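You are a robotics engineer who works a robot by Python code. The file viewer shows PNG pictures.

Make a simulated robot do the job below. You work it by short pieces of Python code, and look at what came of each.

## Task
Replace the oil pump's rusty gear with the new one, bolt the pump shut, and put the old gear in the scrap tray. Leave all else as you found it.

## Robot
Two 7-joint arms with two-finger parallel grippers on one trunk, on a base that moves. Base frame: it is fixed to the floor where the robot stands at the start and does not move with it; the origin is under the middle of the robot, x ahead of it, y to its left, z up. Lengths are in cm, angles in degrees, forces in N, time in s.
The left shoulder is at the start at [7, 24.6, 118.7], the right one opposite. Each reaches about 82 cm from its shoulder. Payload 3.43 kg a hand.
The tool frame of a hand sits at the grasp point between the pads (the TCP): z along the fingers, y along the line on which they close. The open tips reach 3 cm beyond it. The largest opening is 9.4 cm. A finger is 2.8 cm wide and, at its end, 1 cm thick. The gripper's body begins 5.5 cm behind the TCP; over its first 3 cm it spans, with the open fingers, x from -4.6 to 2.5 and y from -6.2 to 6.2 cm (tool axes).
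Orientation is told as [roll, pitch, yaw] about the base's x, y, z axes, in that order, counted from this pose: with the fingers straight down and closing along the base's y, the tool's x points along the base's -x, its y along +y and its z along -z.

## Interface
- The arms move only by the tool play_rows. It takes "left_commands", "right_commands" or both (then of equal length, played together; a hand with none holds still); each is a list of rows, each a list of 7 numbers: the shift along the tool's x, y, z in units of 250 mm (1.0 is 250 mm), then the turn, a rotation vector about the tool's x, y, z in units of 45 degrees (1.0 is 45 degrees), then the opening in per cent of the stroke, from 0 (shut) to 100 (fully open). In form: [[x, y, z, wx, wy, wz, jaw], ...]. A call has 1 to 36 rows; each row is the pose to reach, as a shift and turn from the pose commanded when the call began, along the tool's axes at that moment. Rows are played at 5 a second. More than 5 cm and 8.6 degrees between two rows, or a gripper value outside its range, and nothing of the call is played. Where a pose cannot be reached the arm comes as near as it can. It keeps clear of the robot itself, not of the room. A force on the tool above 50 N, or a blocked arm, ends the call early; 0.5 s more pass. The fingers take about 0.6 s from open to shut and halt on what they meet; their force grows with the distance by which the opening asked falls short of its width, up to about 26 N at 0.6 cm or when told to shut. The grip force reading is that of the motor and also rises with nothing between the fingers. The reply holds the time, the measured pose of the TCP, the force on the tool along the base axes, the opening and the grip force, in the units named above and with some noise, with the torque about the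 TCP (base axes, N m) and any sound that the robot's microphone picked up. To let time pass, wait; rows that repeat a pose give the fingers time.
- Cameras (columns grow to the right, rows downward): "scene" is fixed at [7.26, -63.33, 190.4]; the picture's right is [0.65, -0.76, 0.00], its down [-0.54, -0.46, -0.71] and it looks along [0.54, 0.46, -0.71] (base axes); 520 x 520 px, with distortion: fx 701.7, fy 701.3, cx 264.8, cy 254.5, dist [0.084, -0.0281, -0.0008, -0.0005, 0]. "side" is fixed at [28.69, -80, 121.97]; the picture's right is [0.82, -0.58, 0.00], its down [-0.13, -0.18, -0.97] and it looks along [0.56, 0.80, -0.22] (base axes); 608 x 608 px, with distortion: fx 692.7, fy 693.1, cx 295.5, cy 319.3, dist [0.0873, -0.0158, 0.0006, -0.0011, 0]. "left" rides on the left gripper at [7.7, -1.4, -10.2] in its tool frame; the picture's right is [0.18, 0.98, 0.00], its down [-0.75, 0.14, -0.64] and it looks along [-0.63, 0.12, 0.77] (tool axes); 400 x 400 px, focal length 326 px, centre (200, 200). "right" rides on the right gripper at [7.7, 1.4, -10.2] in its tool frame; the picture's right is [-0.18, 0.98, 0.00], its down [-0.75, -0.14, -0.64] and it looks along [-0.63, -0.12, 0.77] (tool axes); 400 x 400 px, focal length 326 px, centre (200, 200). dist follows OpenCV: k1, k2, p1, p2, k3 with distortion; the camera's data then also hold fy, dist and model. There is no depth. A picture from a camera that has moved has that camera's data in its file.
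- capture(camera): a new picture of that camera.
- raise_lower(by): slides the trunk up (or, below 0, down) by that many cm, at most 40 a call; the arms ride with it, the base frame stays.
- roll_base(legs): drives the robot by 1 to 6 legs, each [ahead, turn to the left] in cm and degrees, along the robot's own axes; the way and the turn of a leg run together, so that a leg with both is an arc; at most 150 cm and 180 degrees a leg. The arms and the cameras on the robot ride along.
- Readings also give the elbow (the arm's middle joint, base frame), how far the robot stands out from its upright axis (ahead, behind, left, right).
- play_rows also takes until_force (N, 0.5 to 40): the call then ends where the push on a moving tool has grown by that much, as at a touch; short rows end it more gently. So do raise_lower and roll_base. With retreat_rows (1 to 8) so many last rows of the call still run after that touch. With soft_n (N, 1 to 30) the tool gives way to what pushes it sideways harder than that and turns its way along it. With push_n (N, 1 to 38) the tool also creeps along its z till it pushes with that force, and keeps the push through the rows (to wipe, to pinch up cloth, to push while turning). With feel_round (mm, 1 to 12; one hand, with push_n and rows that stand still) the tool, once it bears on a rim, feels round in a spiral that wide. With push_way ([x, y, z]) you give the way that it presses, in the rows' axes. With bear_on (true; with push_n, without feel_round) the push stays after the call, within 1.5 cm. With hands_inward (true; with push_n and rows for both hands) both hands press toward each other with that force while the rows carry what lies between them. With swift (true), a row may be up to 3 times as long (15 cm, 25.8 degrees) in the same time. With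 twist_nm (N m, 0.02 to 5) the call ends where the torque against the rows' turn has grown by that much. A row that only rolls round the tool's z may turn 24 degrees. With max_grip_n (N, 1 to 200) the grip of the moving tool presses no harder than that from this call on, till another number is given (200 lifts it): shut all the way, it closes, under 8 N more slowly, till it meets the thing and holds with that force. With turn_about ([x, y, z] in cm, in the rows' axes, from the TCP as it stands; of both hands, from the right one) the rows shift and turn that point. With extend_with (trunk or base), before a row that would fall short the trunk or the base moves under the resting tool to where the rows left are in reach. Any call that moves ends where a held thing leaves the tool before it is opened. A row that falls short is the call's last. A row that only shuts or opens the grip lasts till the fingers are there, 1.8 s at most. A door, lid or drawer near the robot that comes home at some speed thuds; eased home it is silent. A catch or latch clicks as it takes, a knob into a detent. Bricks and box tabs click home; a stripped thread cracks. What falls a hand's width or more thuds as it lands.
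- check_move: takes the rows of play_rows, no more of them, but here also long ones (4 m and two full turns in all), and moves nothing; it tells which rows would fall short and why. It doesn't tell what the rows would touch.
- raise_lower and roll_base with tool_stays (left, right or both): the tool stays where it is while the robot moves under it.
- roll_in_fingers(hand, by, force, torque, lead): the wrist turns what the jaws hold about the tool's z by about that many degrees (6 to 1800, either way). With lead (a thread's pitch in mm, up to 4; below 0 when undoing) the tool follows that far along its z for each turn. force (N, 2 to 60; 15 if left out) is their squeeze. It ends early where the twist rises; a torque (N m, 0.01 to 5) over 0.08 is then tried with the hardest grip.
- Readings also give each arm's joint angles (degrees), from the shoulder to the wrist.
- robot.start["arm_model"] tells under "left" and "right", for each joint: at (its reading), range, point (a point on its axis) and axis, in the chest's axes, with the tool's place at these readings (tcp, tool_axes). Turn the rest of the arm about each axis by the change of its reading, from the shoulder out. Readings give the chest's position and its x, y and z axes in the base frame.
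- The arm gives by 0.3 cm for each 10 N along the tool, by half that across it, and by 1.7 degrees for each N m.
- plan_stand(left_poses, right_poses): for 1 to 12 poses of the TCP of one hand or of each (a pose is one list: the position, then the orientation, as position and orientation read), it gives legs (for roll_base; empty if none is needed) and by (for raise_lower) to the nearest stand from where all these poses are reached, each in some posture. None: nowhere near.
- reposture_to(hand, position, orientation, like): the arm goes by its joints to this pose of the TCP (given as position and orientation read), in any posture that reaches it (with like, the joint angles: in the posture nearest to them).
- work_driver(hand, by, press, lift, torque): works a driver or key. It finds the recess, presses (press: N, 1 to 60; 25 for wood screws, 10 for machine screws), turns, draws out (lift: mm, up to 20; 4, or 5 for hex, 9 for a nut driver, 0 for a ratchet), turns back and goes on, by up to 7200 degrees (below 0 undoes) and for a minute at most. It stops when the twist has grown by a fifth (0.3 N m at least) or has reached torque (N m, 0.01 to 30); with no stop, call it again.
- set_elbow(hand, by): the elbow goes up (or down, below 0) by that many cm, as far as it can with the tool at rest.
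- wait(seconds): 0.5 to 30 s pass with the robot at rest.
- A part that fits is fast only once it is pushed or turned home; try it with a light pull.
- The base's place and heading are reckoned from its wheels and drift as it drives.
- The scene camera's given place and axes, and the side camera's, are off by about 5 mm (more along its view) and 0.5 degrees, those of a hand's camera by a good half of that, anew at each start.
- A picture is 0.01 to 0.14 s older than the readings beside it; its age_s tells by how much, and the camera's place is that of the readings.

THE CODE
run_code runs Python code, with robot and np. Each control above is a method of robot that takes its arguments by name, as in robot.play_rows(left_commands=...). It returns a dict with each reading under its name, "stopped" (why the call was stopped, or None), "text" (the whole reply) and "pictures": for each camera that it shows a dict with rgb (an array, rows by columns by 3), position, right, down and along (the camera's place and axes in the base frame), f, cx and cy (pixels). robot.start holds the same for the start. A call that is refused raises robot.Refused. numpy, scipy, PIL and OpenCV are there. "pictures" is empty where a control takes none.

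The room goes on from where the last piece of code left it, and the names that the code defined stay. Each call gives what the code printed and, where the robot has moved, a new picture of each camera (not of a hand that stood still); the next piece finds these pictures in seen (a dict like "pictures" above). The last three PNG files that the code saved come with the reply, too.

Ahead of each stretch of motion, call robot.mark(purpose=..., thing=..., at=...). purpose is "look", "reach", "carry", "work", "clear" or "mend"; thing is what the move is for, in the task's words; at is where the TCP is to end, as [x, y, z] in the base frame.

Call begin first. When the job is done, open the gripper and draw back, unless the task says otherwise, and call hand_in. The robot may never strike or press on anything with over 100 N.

Request:
begin()

```text
The code runs in /workdir/runs/start0.
time: 0.0
left_position: [52.39, 12.54, 117.89]
left_orientation: [-0.1, 0.0, 0.1]
left_ft_force: [-0.4, 0.8, 0.2]
left_wrist_torque: [0.0, 0.0, 0.0]
left_opening: 9.38
left_grip_force: 0.1
left_joint angles: [145.4, 17.6, 41.4, 84.4, -6.2, -95.1, 66.1]
left_elbow: [24.53, 31.75, 140.46]
right_position: [39.7, -28.02, 117.81]
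right_orientation: [0.0, -0.1, 0.0]
right_ft_force: [0.3, 0.2, 0.4]
right_wrist_torque: [-0.01, 0.01, 0.0]
right_opening: 9.39
right_grip_force: 0.1
right_joint angles: [169.5, 56.4, 31.8, 117.7, -17.5, -108.7, 75.1]
right_elbow: [12.51, -48.02, 135.35]
trunk travel left (down, up): [-76.7, 7.3]
robot x, y, heading: [-0.03, -0.05, 0.1]
stands out: [58.1, 27.2, 39.2, 55.9]
chest position: [0.01, 0.03, 118.7]
chest axes: [[1.0, 0.0, -0.0001], [0.0, 1.0, 0.0001], [0.0001, -0.0001, 1.0]]
at 0 s; pictures: scene, right, left, side
```

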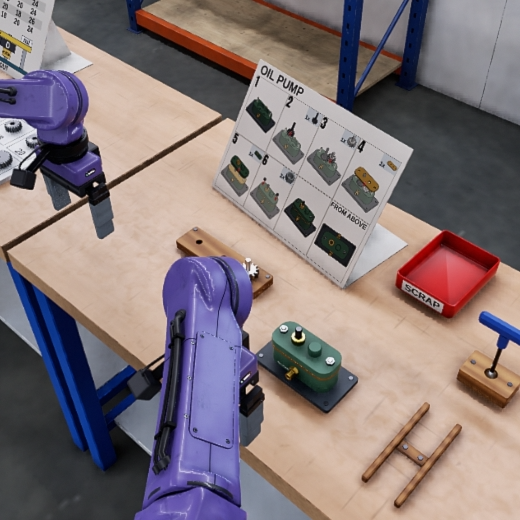

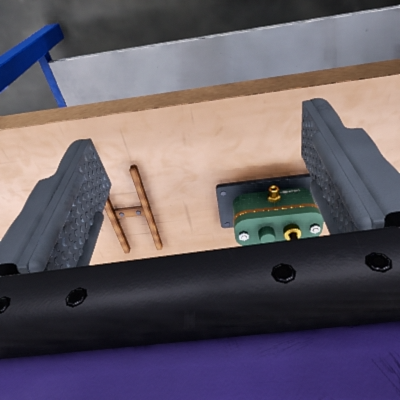

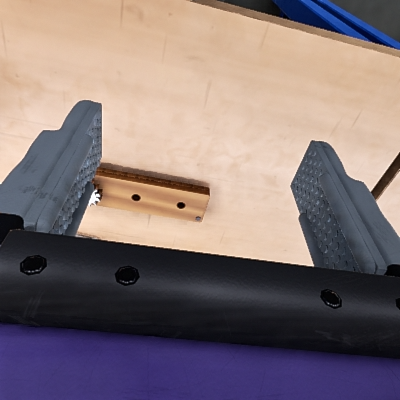

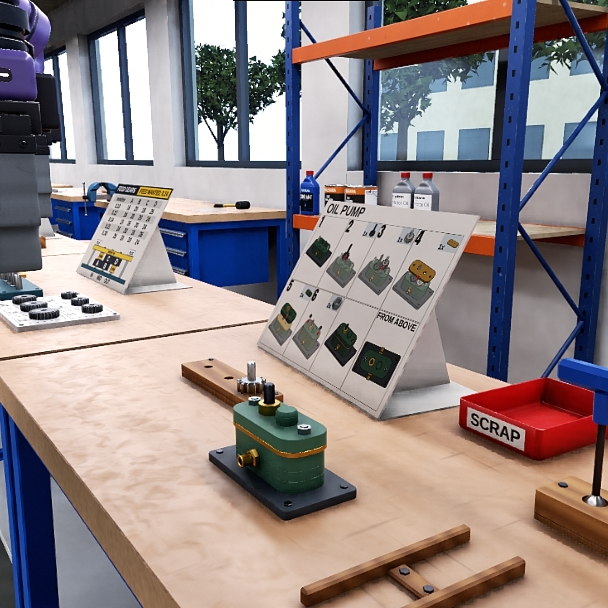

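```python
from PIL import Image
import cv2
S=robot.start
print(S.keys())
for k,v in S['pictures'].items():
    print(k,{a:b for a,b in v.items() if a!='rgb'})
def crop(img,x0,y0,x1,y1,s,name):
    im=Image.fromarray(img).crop((x0,y0,x1,y1)).resize((int((x1-x0)*s),int((y1-y0)*s)),Image.BICUBIC); im.save(name)
P=S['pictures']
crop(P['scene']['rgb'],205,50,425,300,4.5,'a.png')
crop(P['side']['rgb'],250,190,490,430,4.5,'b.png')
crop(P['side']['rgb'],170,340,370,530,5,'c.png')
print(S['arm_model'])
```

```text
dict_keys(['stopped', 'text', 'time', 'left_position', 'left_orientation', 'left_ft_force', 'left_wrist_torque', 'left_opening', 'left_grip_force', 'left_joint angles', 'left_elbow', 'right_position', 'right_orientation', 'right_ft_force', 'right_wrist_torque', 'right_opening', 'right_grip_force', 'right_joint angles', 'right_elbow', 'trunk travel left (down, up)', 'robot x, y, heading', 'stands out', 'chest position', 'chest axes', 'pictures', 'arm_model'])
scene {'position': array([  7.26, -63.33, 190.4 ]), 'right': array([ 0.645 , -0.7642,  0.    ]), 'down': array([-0.5397, -0.4555, -0.7079]), 'along': array([ 0.541 ,  0.4566, -0.7063]), 'f': 701.7, 'cx': 264.8, 'cy': 254.5, 'fy': 701.3, 'dist': array([ 0.084 , -0.0281, -0.0008, -0.0005,  0.    ]), 'model': 'radial', 'age_s': 0.083}
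right {'position': array([ 31.83, -26.72, 128.08]), 'right': array([0.182 , 0.9833, 0.001 ]), 'down': array([ 0.754 , -0.1403,  0.6417]), 'along': array([ 0.6312, -0.116 , -0.767 ]), 'f': 326.1, 'cx': 200.0, 'cy': 200.0, 'age_s': 0.052}
left {'position': array([ 44.74,  11.26, 127.96]), 'right': array([-1.847e-01,  9.828e-01, -8.000e-04]), 'down': array([0.7535, 0.1422, 0.6419]), 'along': array([ 0.6309,  0.118 , -0.7669]), 'f': 326.1, 'cx': 200.0, 'cy': 200.0, 'age_s': 0.052}
side {'position': array([ 28.69, -80.  , 121.97]), 'right': array([ 0.8167, -0.5771,  0.    ]), 'down': array([-0.1294, -0.1832, -0.9745]), 'along': array([ 0.5624,  0.7959, -0.2243]), 'f': 692.7, 'cx': 295.5, 'cy': 319.3, 'fy': 693.1, 'dist': array([ 0.0873, -0.0158,  0.0006, -0.0011,  0.    ]), 'model': 'radial', 'age_s': 0.101}
{'left': {'at': [145.39, 17.61, 41.36, 84.36, -6.23, -95.09, 66.08], 'range': [[-66.0, 170.0], [-23.0, 147.0], [-147.0, 147.0], [2.0, 144.0], [-164.0, 164.0], [-164.0, 164.0], [-172.0, 172.0]], 'point': [[6.98, 17.72, 0.01], [6.98, 24.64, 0.01], [11.69, 27.27, 6.82], [24.83, 31.53, 21.94], [34.57, 26.22, 22.37], [52.33, 12.64, 18.21], [52.34, 12.64, 12.71]], 'axis': [[0.0, -1.0, 0.0001], [-0.8231, 0.0, 0.5679], [-0.5413, -0.3026, -0.7845], [0.415, 0.7153, -0.5623], [-0.781, 0.5971, 0.1832], [-0.7917, -0.3512, 0.4999], [-0.0005, 0.0002, 1.0]], 'slides': [False, False, False, False, False, False, False], 'tcp': [52.34, 12.63, -0.79], 'tool_axes': [[-1.0, -0.0002, -0.0005], [-0.0002, 1.0, -0.0002], [0.0005, -0.0002, -1.0]]}, 'right': {'at': [169.53, 56.37, 31.83, 117.74, -17.45, -108.72, 75.08], 'range': [[-66.0, 170.0], [-23.0, 147.0], [-147.0, 147.0], [2.0, 144.0], [-164.0, 164.0], [-164.0, 164.0], [-172.0, 172.0]], 'point': [[6.98, -17.7, 0.01], [6.98, -24.62, 0.01], [7.86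, -31.85, 4.74], [12.61, -47.86, 16.6], [22.31, -42.73, 18.33], [39.67, -28.03, 18.15], [39.68, -28.03, 12.65]], 'axis': [[0.0, -1.0, 0.0001], [0.9834, 0.0, -0.1817], [0.1006, -0.8326, 0.5447], [-0.3901, 0.4706, 0.7914], [0.7633, 0.6461, -0.0079], [0.8378, -0.2217, -0.499], [0.0016, 0.0005, -1.0]], 'slides': [False, False, False, False, False, False, False], 'tcp': [39.7, -28.02, -0.85], 'tool_axes': [[-1.0, -0.0011, -0.0016], [-0.0011, 1.0, 0.0005], [0.0016, 0.0005, -1.0]]}}
at 0 s; pictures: a.png, b.png, c.png
```

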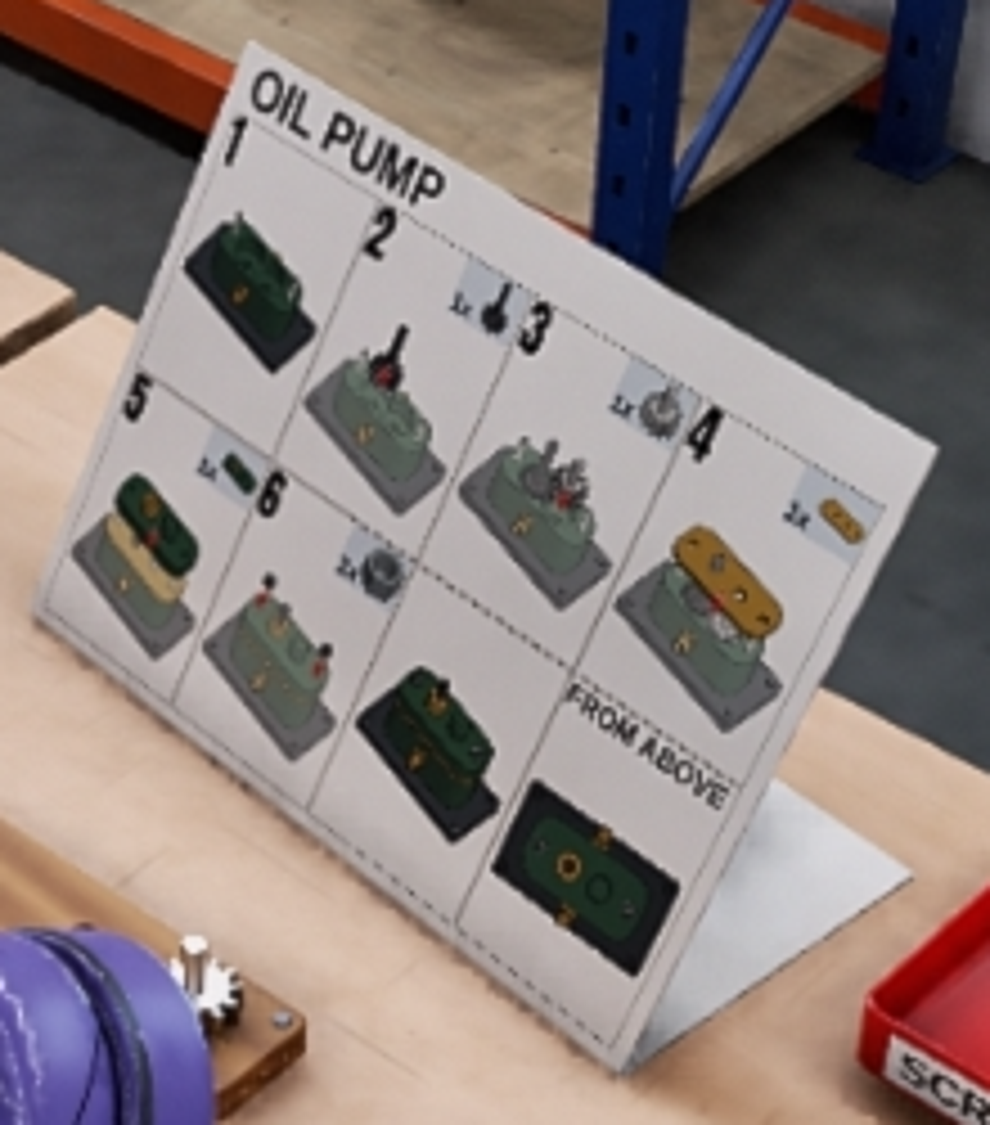

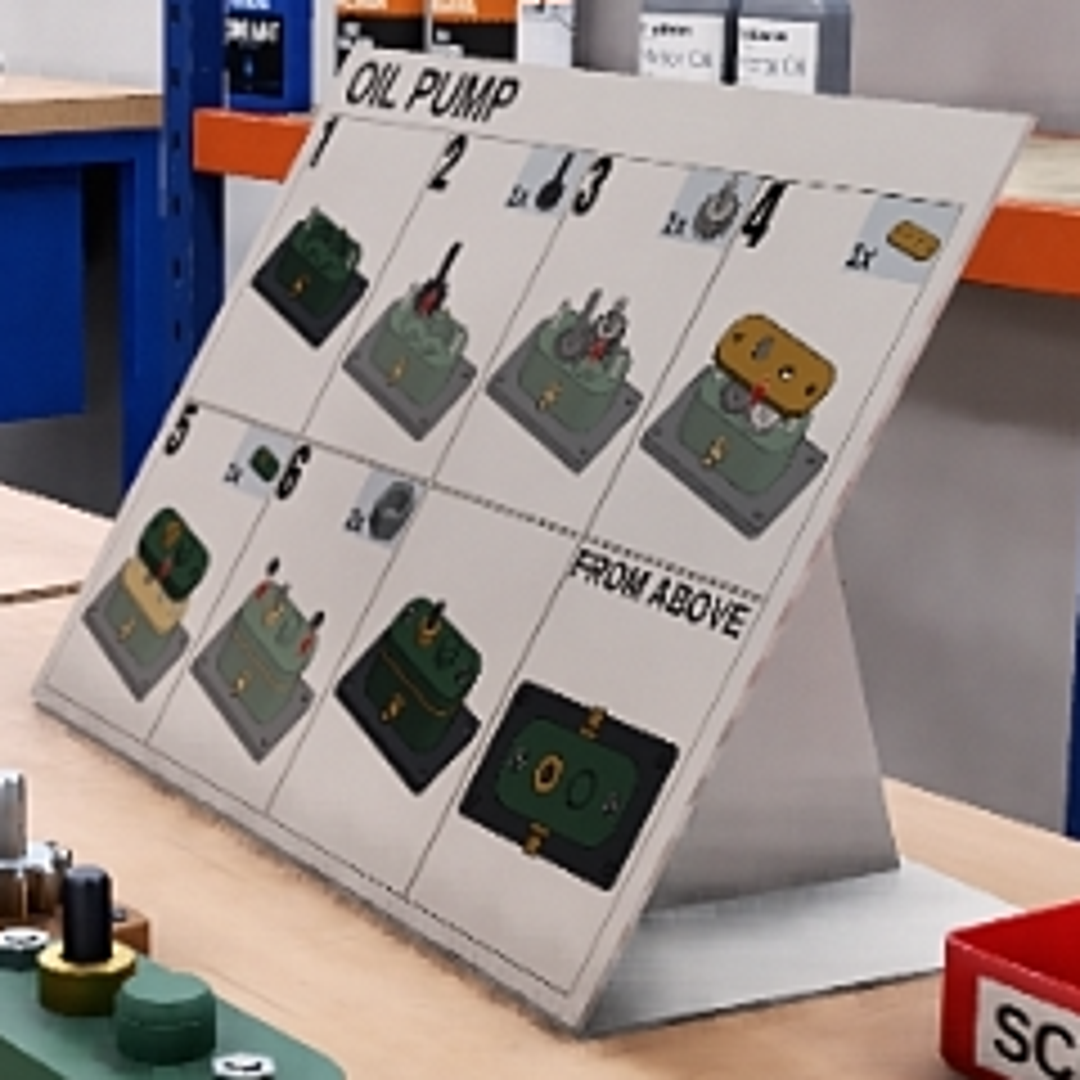

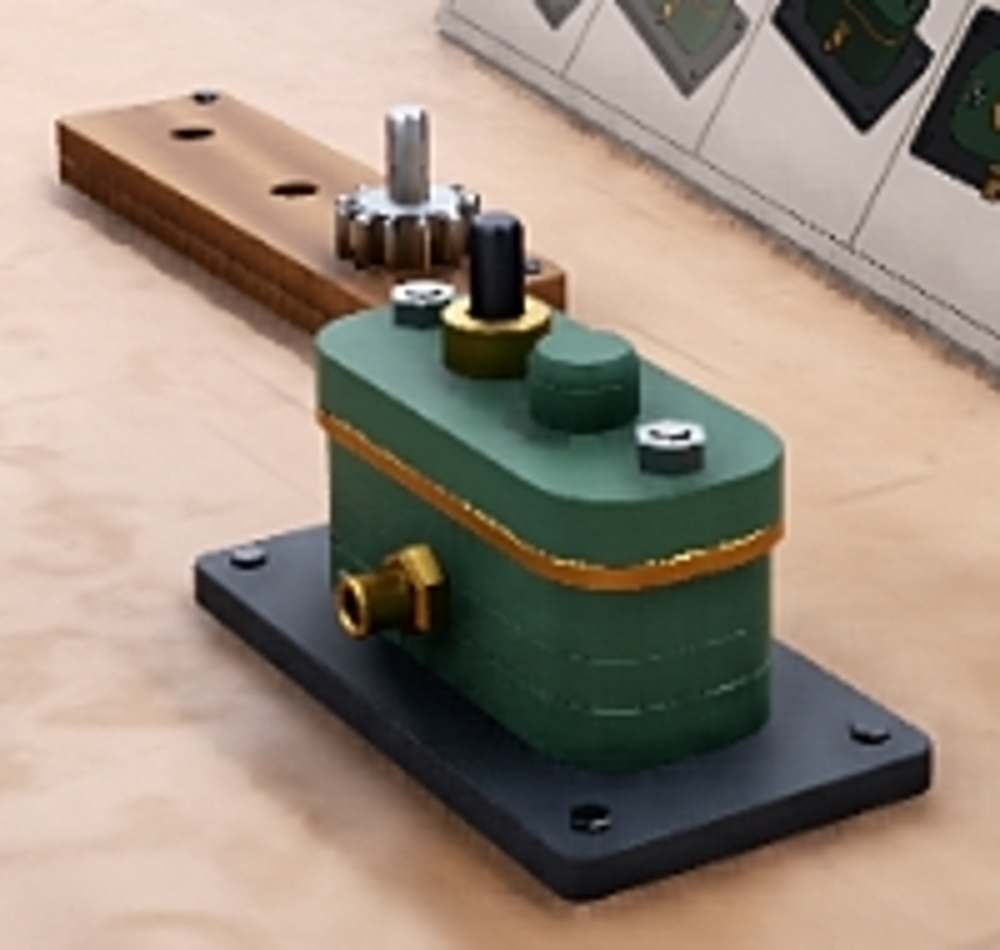

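```python
def cap(c,n=6):
    ps=[robot.capture(camera=c)['pictures'][c] for i in range(n)]
    p=dict(ps[-1]); p['rgb']=np.mean([q['rgb'].astype(float) for q in ps],0).round().astype(np.uint8)
    for k in ['position','right','down','along']: p[k]=np.mean([q[k] for q in ps],0)
    return p
sc=cap('scene'); sd=cap('side'); rh=cap('right'); lh=cap('left')
crop(sc['rgb'],340,290,520,520,5,'a.png')
crop(sd['rgb'],440,340,608,608,4,'b.png')
crop(sc['rgb'],240,300,370,420,8,'c.png')
print(robot.capture(camera='scene')['text'])
```

```text
taken
at 0 s; pictures: a.png, b.png, c.png
```

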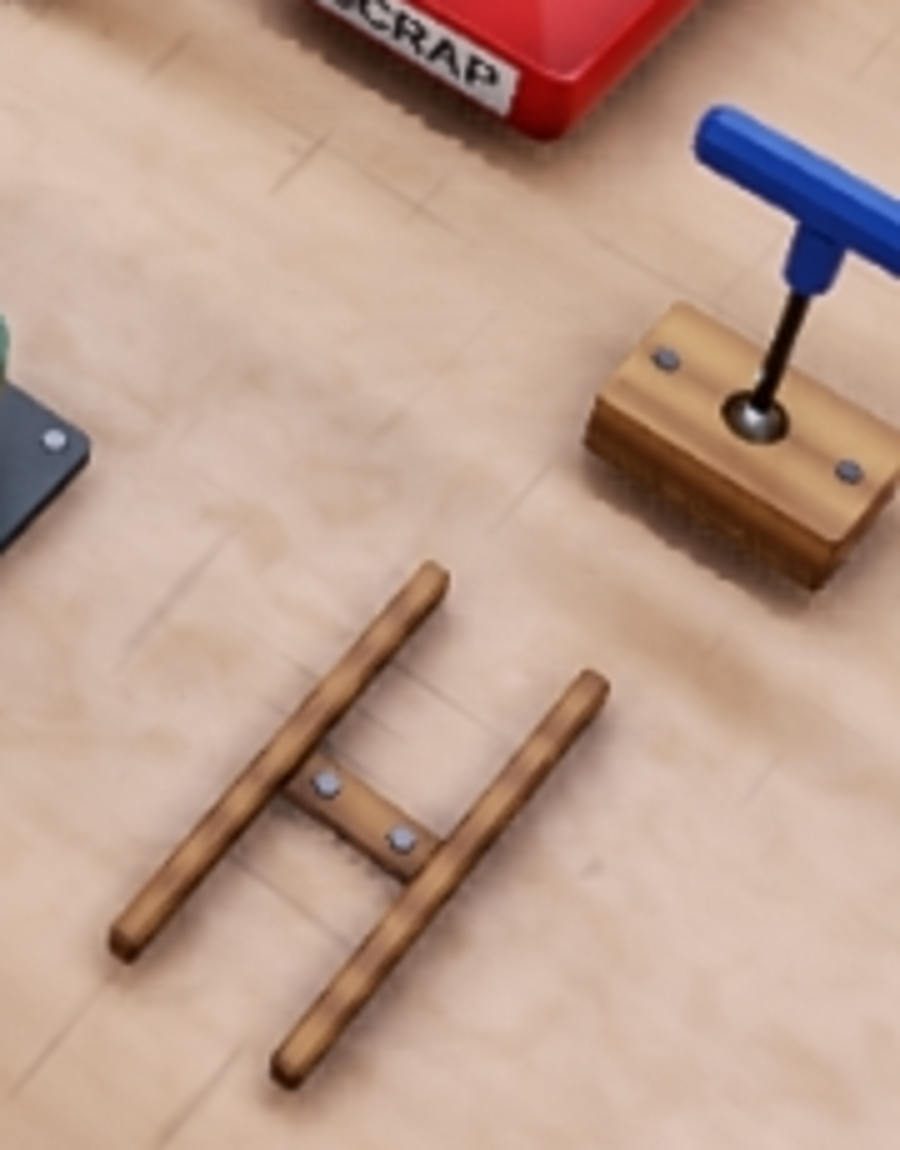

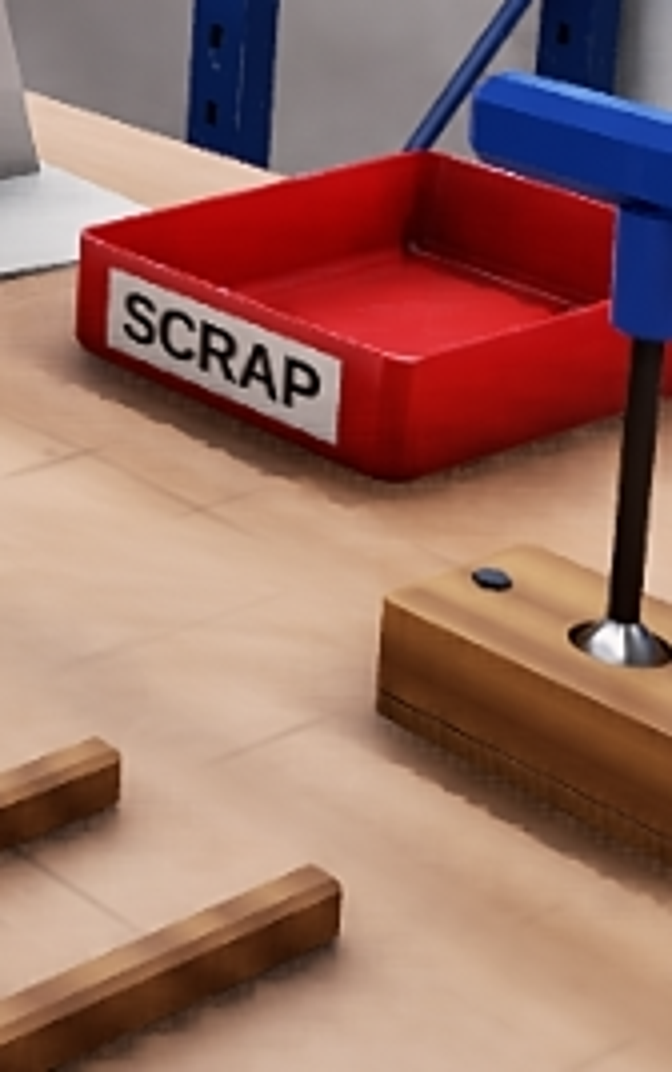

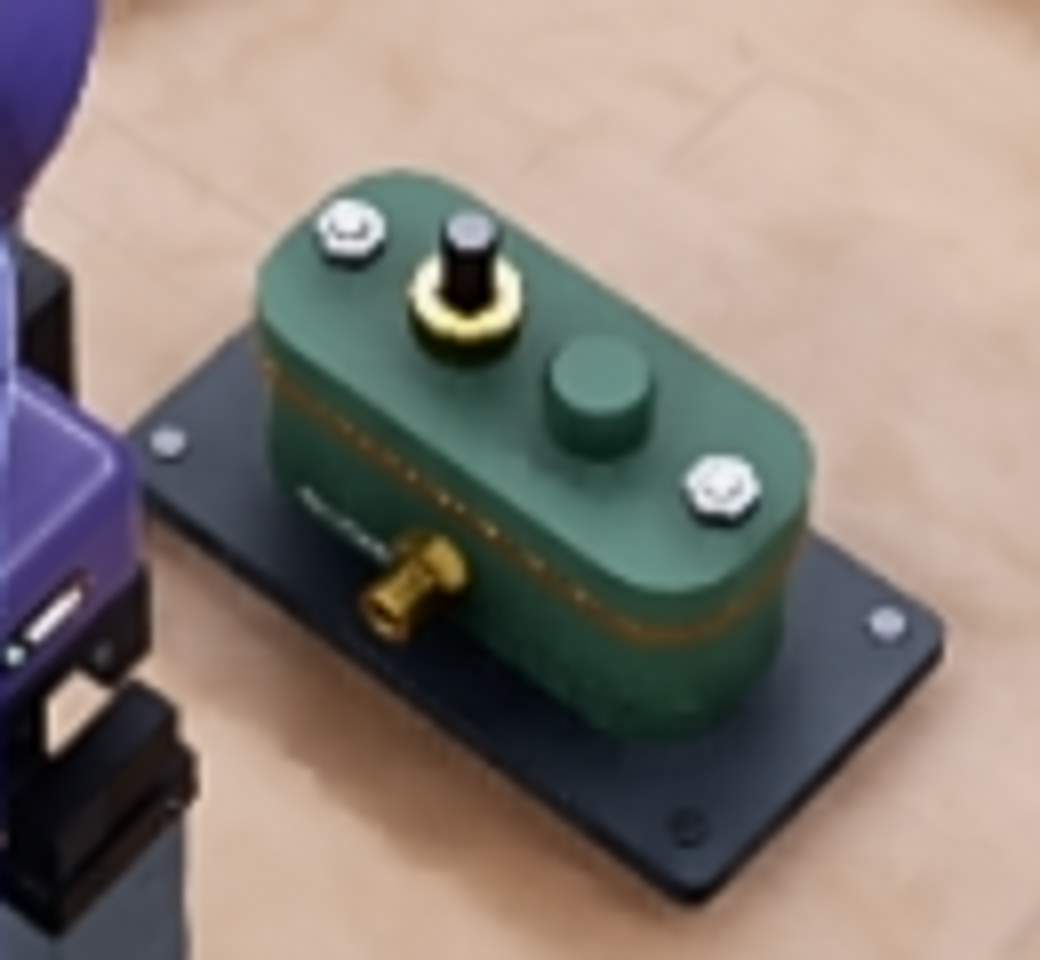

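```python
def ray(p,u,v):
    K=np.array([[p['f'],0,p['cx']],[0,p.get('fy',p['f']),p['cy']],[0,0,1.]])
    d=np.array(p.get('dist',np.zeros(5)),float)
    x,y=cv2.undistortPoints(np.array([[[u,v]]],float),K,d)[0,0]
    r=x*np.array(p['right'])+y*np.array(p['down'])+np.array(p['along'])
    return np.array(p['position'],float),r/np.linalg.norm(r)
def proj(p,X):
    X=np.atleast_2d(np.array(X,float))-p['position']
    c=np.stack([X@p['right'],X@p['down'],X@p['along']],1)
    K=np.array([[p['f'],0,p['cx']],[0,p.get('fy',p['f']),p['cy']],[0,0,1.]])
    d=np.array(p.get('dist',np.zeros(5)),float)
    return cv2.projectPoints(c,np.zeros(3),np.zeros(3),K,d)[0][:,0,:]
def tri(obs):
    A=np.zeros((3,3));b=np.zeros(3)
    for p,u,v in obs:
        o,r=ray(p,u,v);M=np.eye(3)-np.outer(r,r);A+=M;b+=M@o
    X=np.linalg.solve(A,b)
    return X.round(2),[ (proj(p,X)[0]-[u,v]).round(1).tolist() for p,u,v in obs]
def onz(p,u,v,z):
    o,r=ray(p,u,v);return (o+r*(z-o[2])/r[2]).round(2)
from PIL import ImageDraw
def gcrop(p,x0,y0,x1,y1,s,name,pts=None,step=10):
    img=p['rgb']
    im=Image.fromarray(img).crop((x0,y0,x1,y1)).resize((int((x1-x0)*s),int((y1-y0)*s)),Image.BICUBIC)
    d=ImageDraw.Draw(im)
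    for x in range((x0//step+1)*step,x1,step):
        X=(x-x0+.5)*s; d.line([(X,0),(X,8)],fill=(255,255,0)); d.text((X-8,10),str(x),fill=(255,255,0))
    for y in range((y0//step+1)*step,y1,step):
        Y=(y-y0+.5)*s; d.line([(0,Y),(8,Y)],fill=(255,255,0)); d.text((10,Y-5),str(y),fill=(255,255,0))
    if pts is not None:
        for u,v in proj(p,pts):
            X=(u-x0+.5)*s;Y=(v-y0+.5)*s
            d.ellipse([X-1.5,Y-1.5,X+1.5,Y+1.5],fill=(255,0,255))
    im.save(name)
def px(x0,y0,s,X,Y): return (x0+X/s-.5,y0+Y/s-.5)
gcrop(rh,205,165,335,250,8,'a.png')
gcrop(sd,200,350,365,525,6,'b.png')
gcrop(lh,80,150,220,235,7,'c.png')
```

```text
at 0 s; pictures: a.png, b.png, c.png
```

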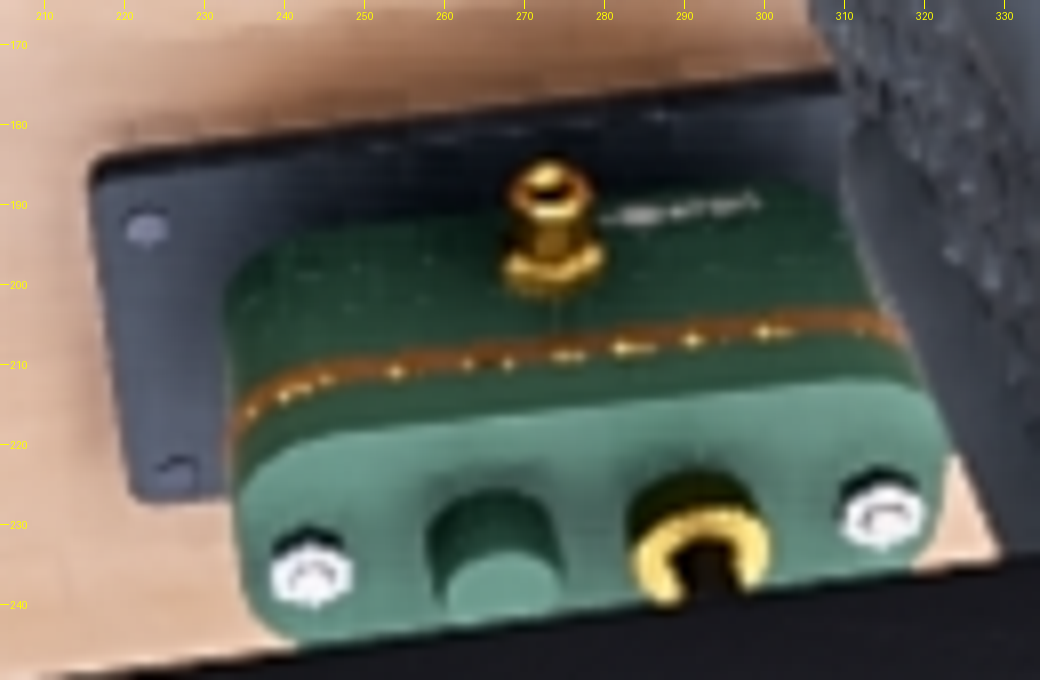

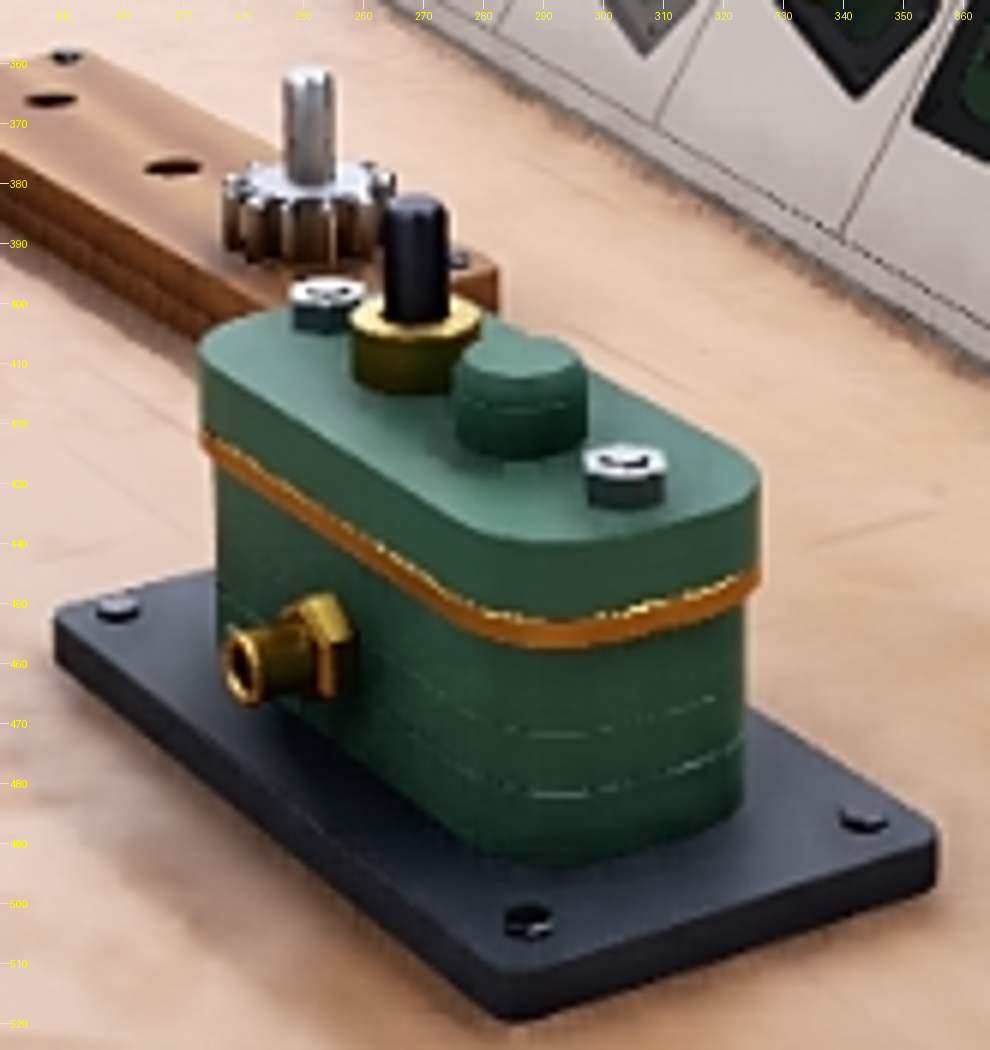

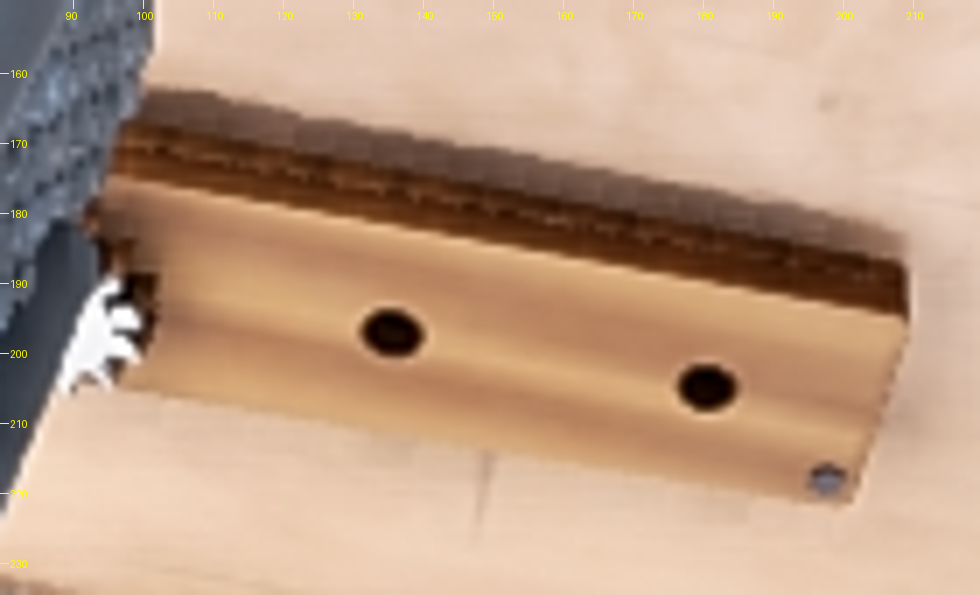

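```python
A=lambda X,Y:(sc,*px(240,300,8,X,Y))
B=lambda X,Y:(sd,*px(200,350,6,X,Y))
C=lambda X,Y:(rh,*px(205,165,8,X,Y))
D=lambda X,Y:(sc,*px(340,290,5,X,Y))
E=lambda X,Y:(sd,*px(440,340,4,X,Y))
L=lambda X,Y:(lh,*px(80,150,7,X,Y))
obs={'nutR':[A(721,484),B(625,460),C(311,577)],
'nutL':[A(351,225),B(329,291),C(883,518)],
'shaft':[A(470,231),B(415,203)],
'boss':[A(601,374),B(520,355),C(504,588)],
'scr_nr':[A(688,826),B(527,917),C(146,229)],
'scr_fr':[A(886,622),B(863,815),C(176,471)],
'scr_nl':[A(167,440),B(117,605)],
'keyscrew':[D(665,357),E(492,576)],
'keyhole':[D(755,416),E(624,640)],
'rail1far':[D(433,572),E(98,748)],
'rail2far':[D(592,681),E(315,877)],
'hole1':[B(173,167),L(392,333)],
'hole2':[B(50,100),L(707,387),(sc,198.5,241.5)],
'blkscrew':[B(66,54),L(827,480)],
}
for k,o in obs.items(): print(k,*tri(o))
gcrop(sc,165,215,285,305,8,'a.png')
gcrop(rh,95,155,175,260,8,'b.png')
gcrop(sd,290,510,540,608,4,'c.png')
```

```text
nutR [ 67.4  -26.55  95.53] [[-0.3, 3.0], [-0.6, 1.6], [2.1, 4.0]]
nutL [ 67.89 -16.32  95.42] [[-0.2, 2.6], [-0.6, 1.9], [2.4, 4.1]]
shaft [ 68.01 -19.36  98.2 ] [[-0.2, 0.2], [0.4, -0.2]]
boss [ 67.55 -23.21  96.3 ] [[-0.6, 2.8], [-0.5, 2.1], [2.0, 4.4]]
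scr_nr [ 63.82 -28.77  89.29] [[-0.5, 3.0], [-0.9, 1.2], [1.7, 3.7]]
scr_fr [ 70.67 -28.99  89.14] [[-0.5, 3.6], [-0.7, 1.6], [2.1, 4.2]]
scr_nl [ 64.88 -13.58  89.16] [[-0.4, 0.3], [0.7, -0.3]]
keyscrew [ 86.65 -43.28  90.93] [[-0.2, 0.1], [0.4, -0.1]]
keyhole [ 86.53 -46.76  90.8 ] [[-0.1, 0.0], [0.2, -0.1]]
rail1far [ 75.09 -41.29  89.09] [[-0.6, 0.2], [1.1, -0.4]]
rail2far [ 74.89 -47.31  89.04] [[-0.6, 0.2], [1.1, -0.3]]
hole1 [77.76  7.35 89.85] [[-1.6, 1.5], [-0.7, 2.0]]
hole2 [78.11 14.38 89.89] [[-1.3, 0.9], [-0.3, 2.6], [-0.1, 1.0]]
blkscrew [80.18 17.4  90.  ] [[-1.5, 1.4], [-0.6, 2.0]]
at 0 s; pictures: a.png, b.png, c.png
```

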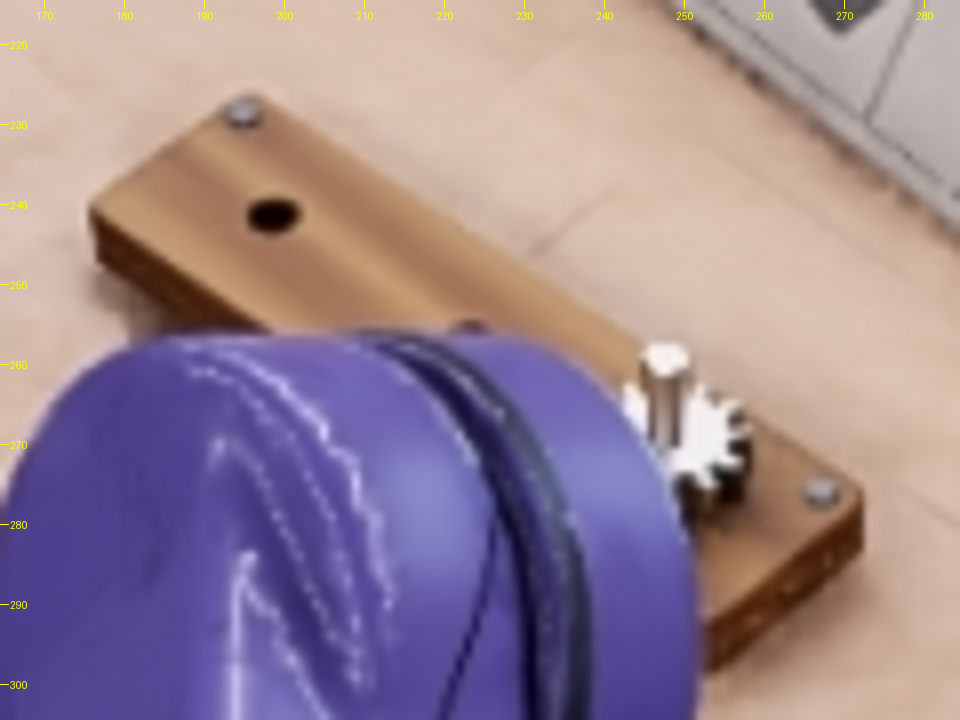

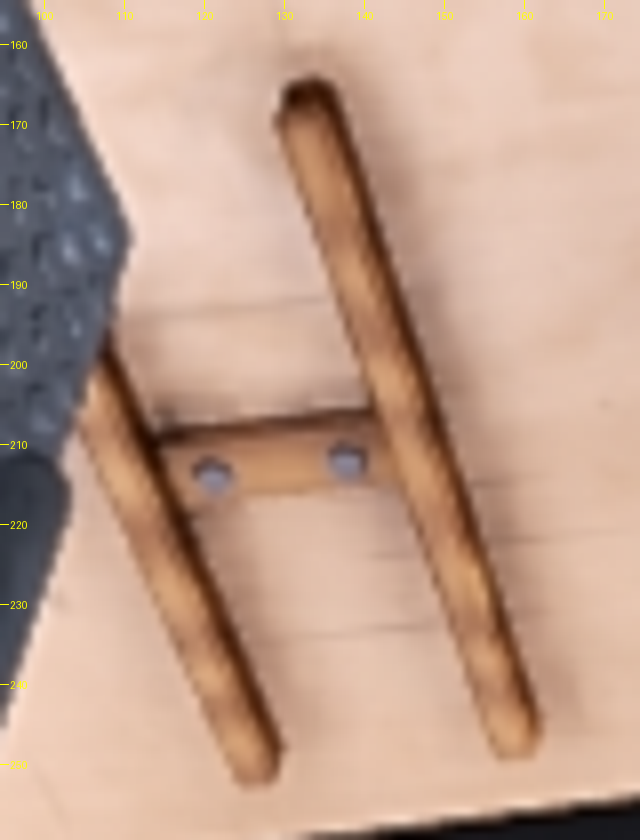

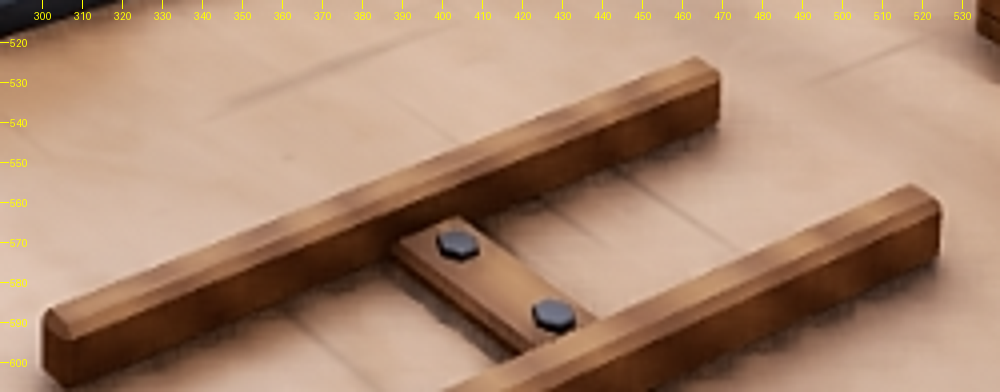

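```python
F=lambda X,Y:(sc,*px(165,215,8,X,Y))
G=lambda X,Y:(rh,*px(95,155,8,X,Y))
H=lambda X,Y:(sd,*px(290,510,4,X,Y))
obs['hole2'][2]=F(273,215)
obs['blkscrew'].append(F(243,110))
obs['blkscrew2']=[F(821,490),B(455,255)]
obs['newtop']=[F(665,356),B(308,73)]
obs['Hs1']=[D(326,783),G(347,462),H(457,242)]
obs['Hs2']=[D(401,838),G(212,475),H(553,313)]
for k in ['hole2','blkscrew','blkscrew2','newtop','Hs1','Hs2']: print(k,*tri(obs[k]))
print('edge',onz(rh,0,128,87.7),onz(rh,399,75,87.7),onz(sc,8,250,87.7),onz(sc,130,355,87.7),onz(sc,330,519,87.7))
print('tray', tri([(sc,397,272),E(84,232)]),tri([(sc,452,306),E(402,358)]),tri([(sc,445,231),E(420,150)]),onz(sc,499,260,91))
print('handle end',tri([D(712,135),E(480,115)]))
print('leg floor',onz(sc,105,470,0),onz(sc,85,450,0))
print('sheet',tri([(sc,212,187),(sd,258,346)]),tri([(sc,343,289),(sd,379,419)]),tri([(sc,413,149),(sd,479,216)]),tri([(sc,260,59),(sd,326,200)]))
for z in (15,20,25,30): print('shelf',z,onz(rh,52,62,z),onz(rh,399,7,z),onz(sc,112,420,z))
poses=[[86.5,-46.8,100,0,0,90],[86.5,-46.8,110,0,0,90],[67.5,-26.5,110,0,0,90],[68,-16.3,98,0,0,90],[77.5,0.3,96,0,0,90],[90,-28,95,0,0,90],[62,-44,92,0,0,90]]
print(robot.plan_stand(right_poses=poses))
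poses2=[p[:5]+[-90] for p in poses]
print(robot.plan_stand(right_poses=poses2))
```

```text
hole2 [78.12 14.38 89.89] [[-1.2, 0.9], [-0.3, 2.7], [-0.2, 1.0]]
blkscrew [80.3  17.52 90.06] [[-1.2, 0.8], [-0.0, 2.9], [-0.0, 1.4]]
blkscrew2 [79.83 -2.7  90.17] [[0.1, -0.0], [-0.1, 0.0]]
newtop [77.94  0.65 94.12] [[0.0, 0.0], [-0.0, 0.0]]
Hs1 [ 65.66 -42.99  88.88] [[-0.8, 3.6], [1.7, 3.9], [-0.8, 1.2]]
Hs2 [ 65.51 -45.81  88.9 ] [[-0.8, 3.9], [1.8, 4.0], [-1.0, 1.2]]
edge [ 47.51 -57.28  87.7 ] [49.91 -5.27 87.7 ] [52.75 44.37 87.7 ] [50.6   5.07 87.7 ] [ 49.48 -40.43  87.7 ]
tray (array([ 95.66, -22.27,  91.81]), [[0.2, -0.1], [-0.3, 0.1]]) (array([ 94.82, -34.68,  91.81]), [[0.4, -0.1], [-0.7, 0.2]]) (array([111.46, -23.49,  92.07]), [[-0.2, 0.1], [0.2, -0.1]]) [112.02 -35.39  91.  ]
handle end (array([ 86.17, -42.43, 102.56]), [[-1.0, 0.2], [1.8, -0.5]])
leg floor [55.14 37.95  0.  ] [55.56 47.46  0.  ]
sheet (array([94.83, 26.09, 88.05]), [[0.9, -0.5], [-1.2, 0.5]]) (array([ 88.05, -15.24,  88.3 ]), [[0.1, -0.0], [-0.1, 0.0]]) (array([103.04, -17.3 , 114.48]), [[0.2, -0.0], [-0.3, 0.1]]) (array([109.17,  24.  , 114.59]), [[-0.0, 0.1], [0.0, -0.0]])
shelf 15 [ 56.81 -81.45  15.  ] [61.03 29.23 15.  ] [62.63 40.25 15.  ]
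shelf 20 [ 55.71 -79.03  20.  ] [59.74 26.75 20.  ] [61.06 37.29 20.  ]
shelf 25 [ 54.6  -76.61  25.  ] [58.45 24.28 25.  ] [59.48 34.34 25.  ]
shelf 30 [ 53.5  -74.19  30.  ] [57.16 21.81 30.  ] [57.9  31.39 30.  ]
{'stopped': None, 'text': 'legs: [[30.0, 0.0], [0.0, 15.0]]\nby: 0.0', 'legs': [[30.0, 0.0], [0.0, 15.0]], 'by': 0.0, 'pictures': {}}
{'stopped': None, 'text': 'legs: [[30.0, 0.0], [0.0, 15.0]]\nby: 0.0', 'legs': [[30.0, 0.0], [0.0, 15.0]], 'by': 0.0, 'pictures': {}}
at 0 s; pictures: scene, side
```

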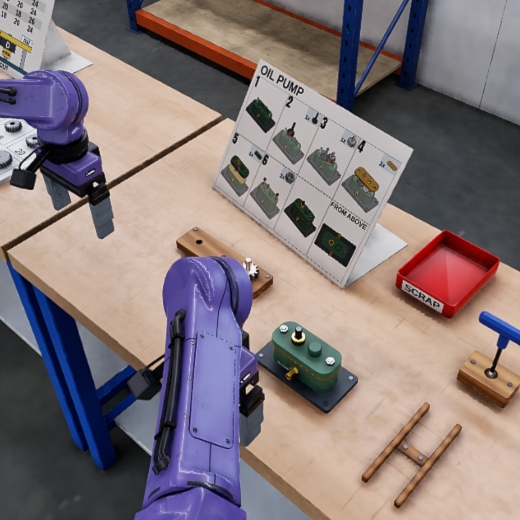

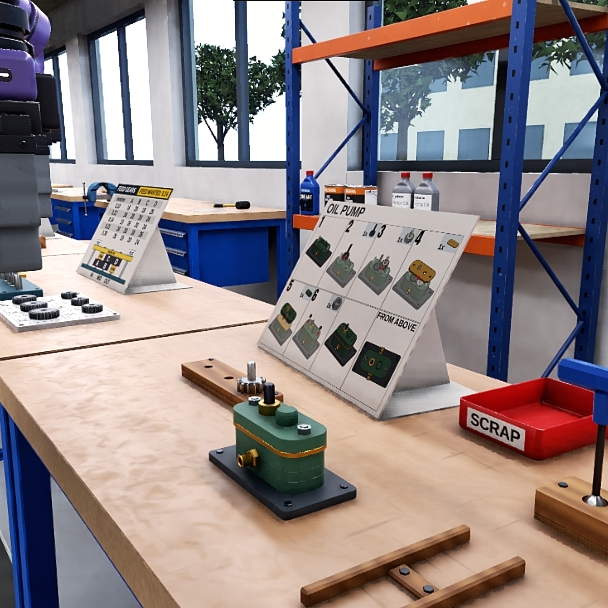

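```python
from scipy.spatial.transform import Rotation as Rot, Slerp
R0=np.diag([-1.,1,-1])
def Rof(o): return Rot.from_euler('xyz',o,degrees=True).as_matrix()@R0
def eul(R): return Rot.from_matrix(R@R0.T).as_euler('xyz',degrees=True)
pre=dict(sc=sc,sd=sd,rh=rh,lh=lh); obs_pre=obs
robot.mark(purpose='reach',thing='nut driver (drive up to the bench)',at=[67.6,-18.2,117.8])
r=robot.roll_base(legs=[[14,0],[9,12]])
print(r['text'])
```

```text
time: 3.0
left_position: [71.73, 23.94, 117.79]
left_orientation: [0.0, 0.0, 11.8]
left_ft_force: [-0.4, 0.5, -0.3]
left_wrist_torque: [-0.02, 0.02, 0.0]
left_opening: 9.38
left_grip_force: 0.1
left_joint angles: [145.4, 17.6, 41.3, 84.4, -6.2, -95.0, 66.0]
left_elbow: [41.11, 36.87, 140.53]
right_position: [67.62, -18.29, 117.68]
right_orientation: [0.0, 0.0, 12.0]
right_ft_force: [0.0, -0.3, 0.0]
right_wrist_torque: [-0.01, 0.02, 0.02]
right_opening: 9.39
right_grip_force: 0.1
right_joint angles: [169.6, 56.4, 31.8, 117.8, -17.5, -108.7, 75.1]
right_elbow: [45.29, -43.72, 135.2]
trunk travel left (down, up): [-76.7, 7.3]
robot x, y, heading: [23.01, 1.13, 11.8]
stands out: [58.2, 27.2, 39.2, 55.9]
chest position: [23.06, 0.97, 118.81]
chest axes: [[0.9789, 0.2043, -0.0009], [-0.2043, 0.9789, 0.0001], [0.001, 0.0001, 1.0]]
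at 3 s; pictures: scene, right, left, side
```

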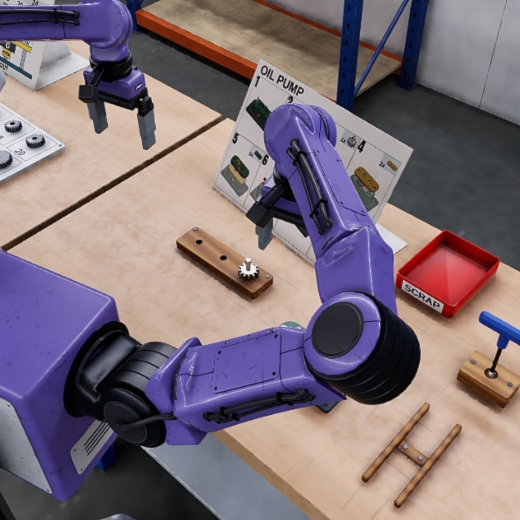

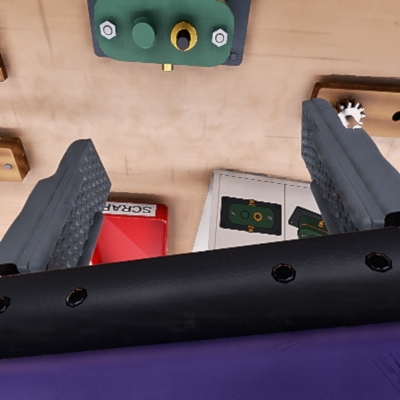

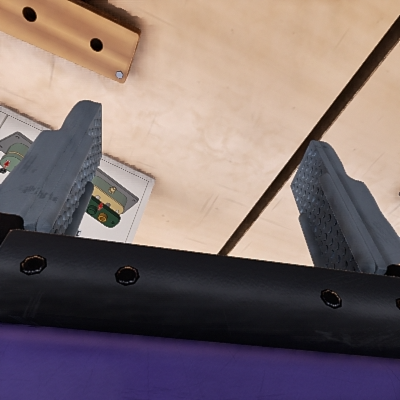

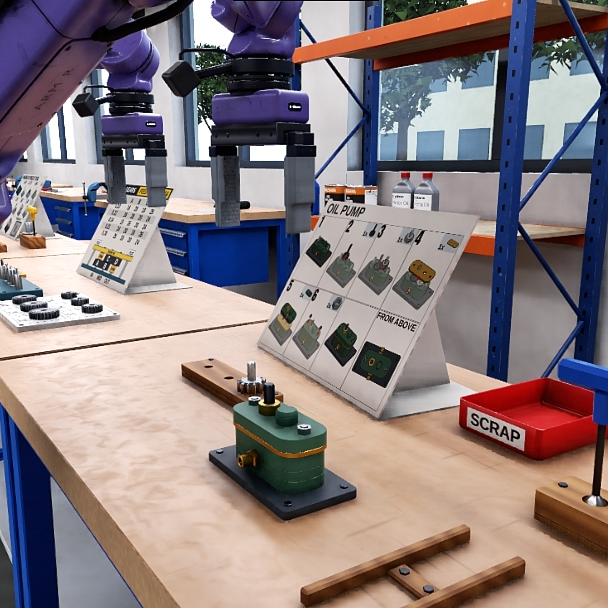

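```python
sc1=cap('scene'); sd1=cap('side'); rh1=cap('right',10); lh1=cap('left',10)
ps=[robot.capture(camera='right') for i in range(5)]
print(ps[0].keys())
for q in ps: print(q['pictures']['right']['position'],q['pictures']['right']['along'])
gcrop(rh1,85,0,255,85,6,'a.png')
gcrop(sd1,195,110,335,245,7,'b.png')
gcrop(rh1,300,65,400,165,9,'c.png')
```

```text
dict_keys(['stopped', 'text', 'taken', 'pictures'])
[ 59.75 -18.7  127.94] [ 0.6417  0.0143 -0.7669]
[ 59.75 -18.7  127.94] [ 0.6417  0.0143 -0.7669]
[ 59.75 -18.7  127.94] [ 0.6417  0.0143 -0.7669]
[ 59.75 -18.7  127.94] [ 0.6417  0.0143 -0.7669]
[ 59.75 -18.7  127.94] [ 0.6417  0.0143 -0.7669]
at 3 s; pictures: a.png, b.png, c.png
```

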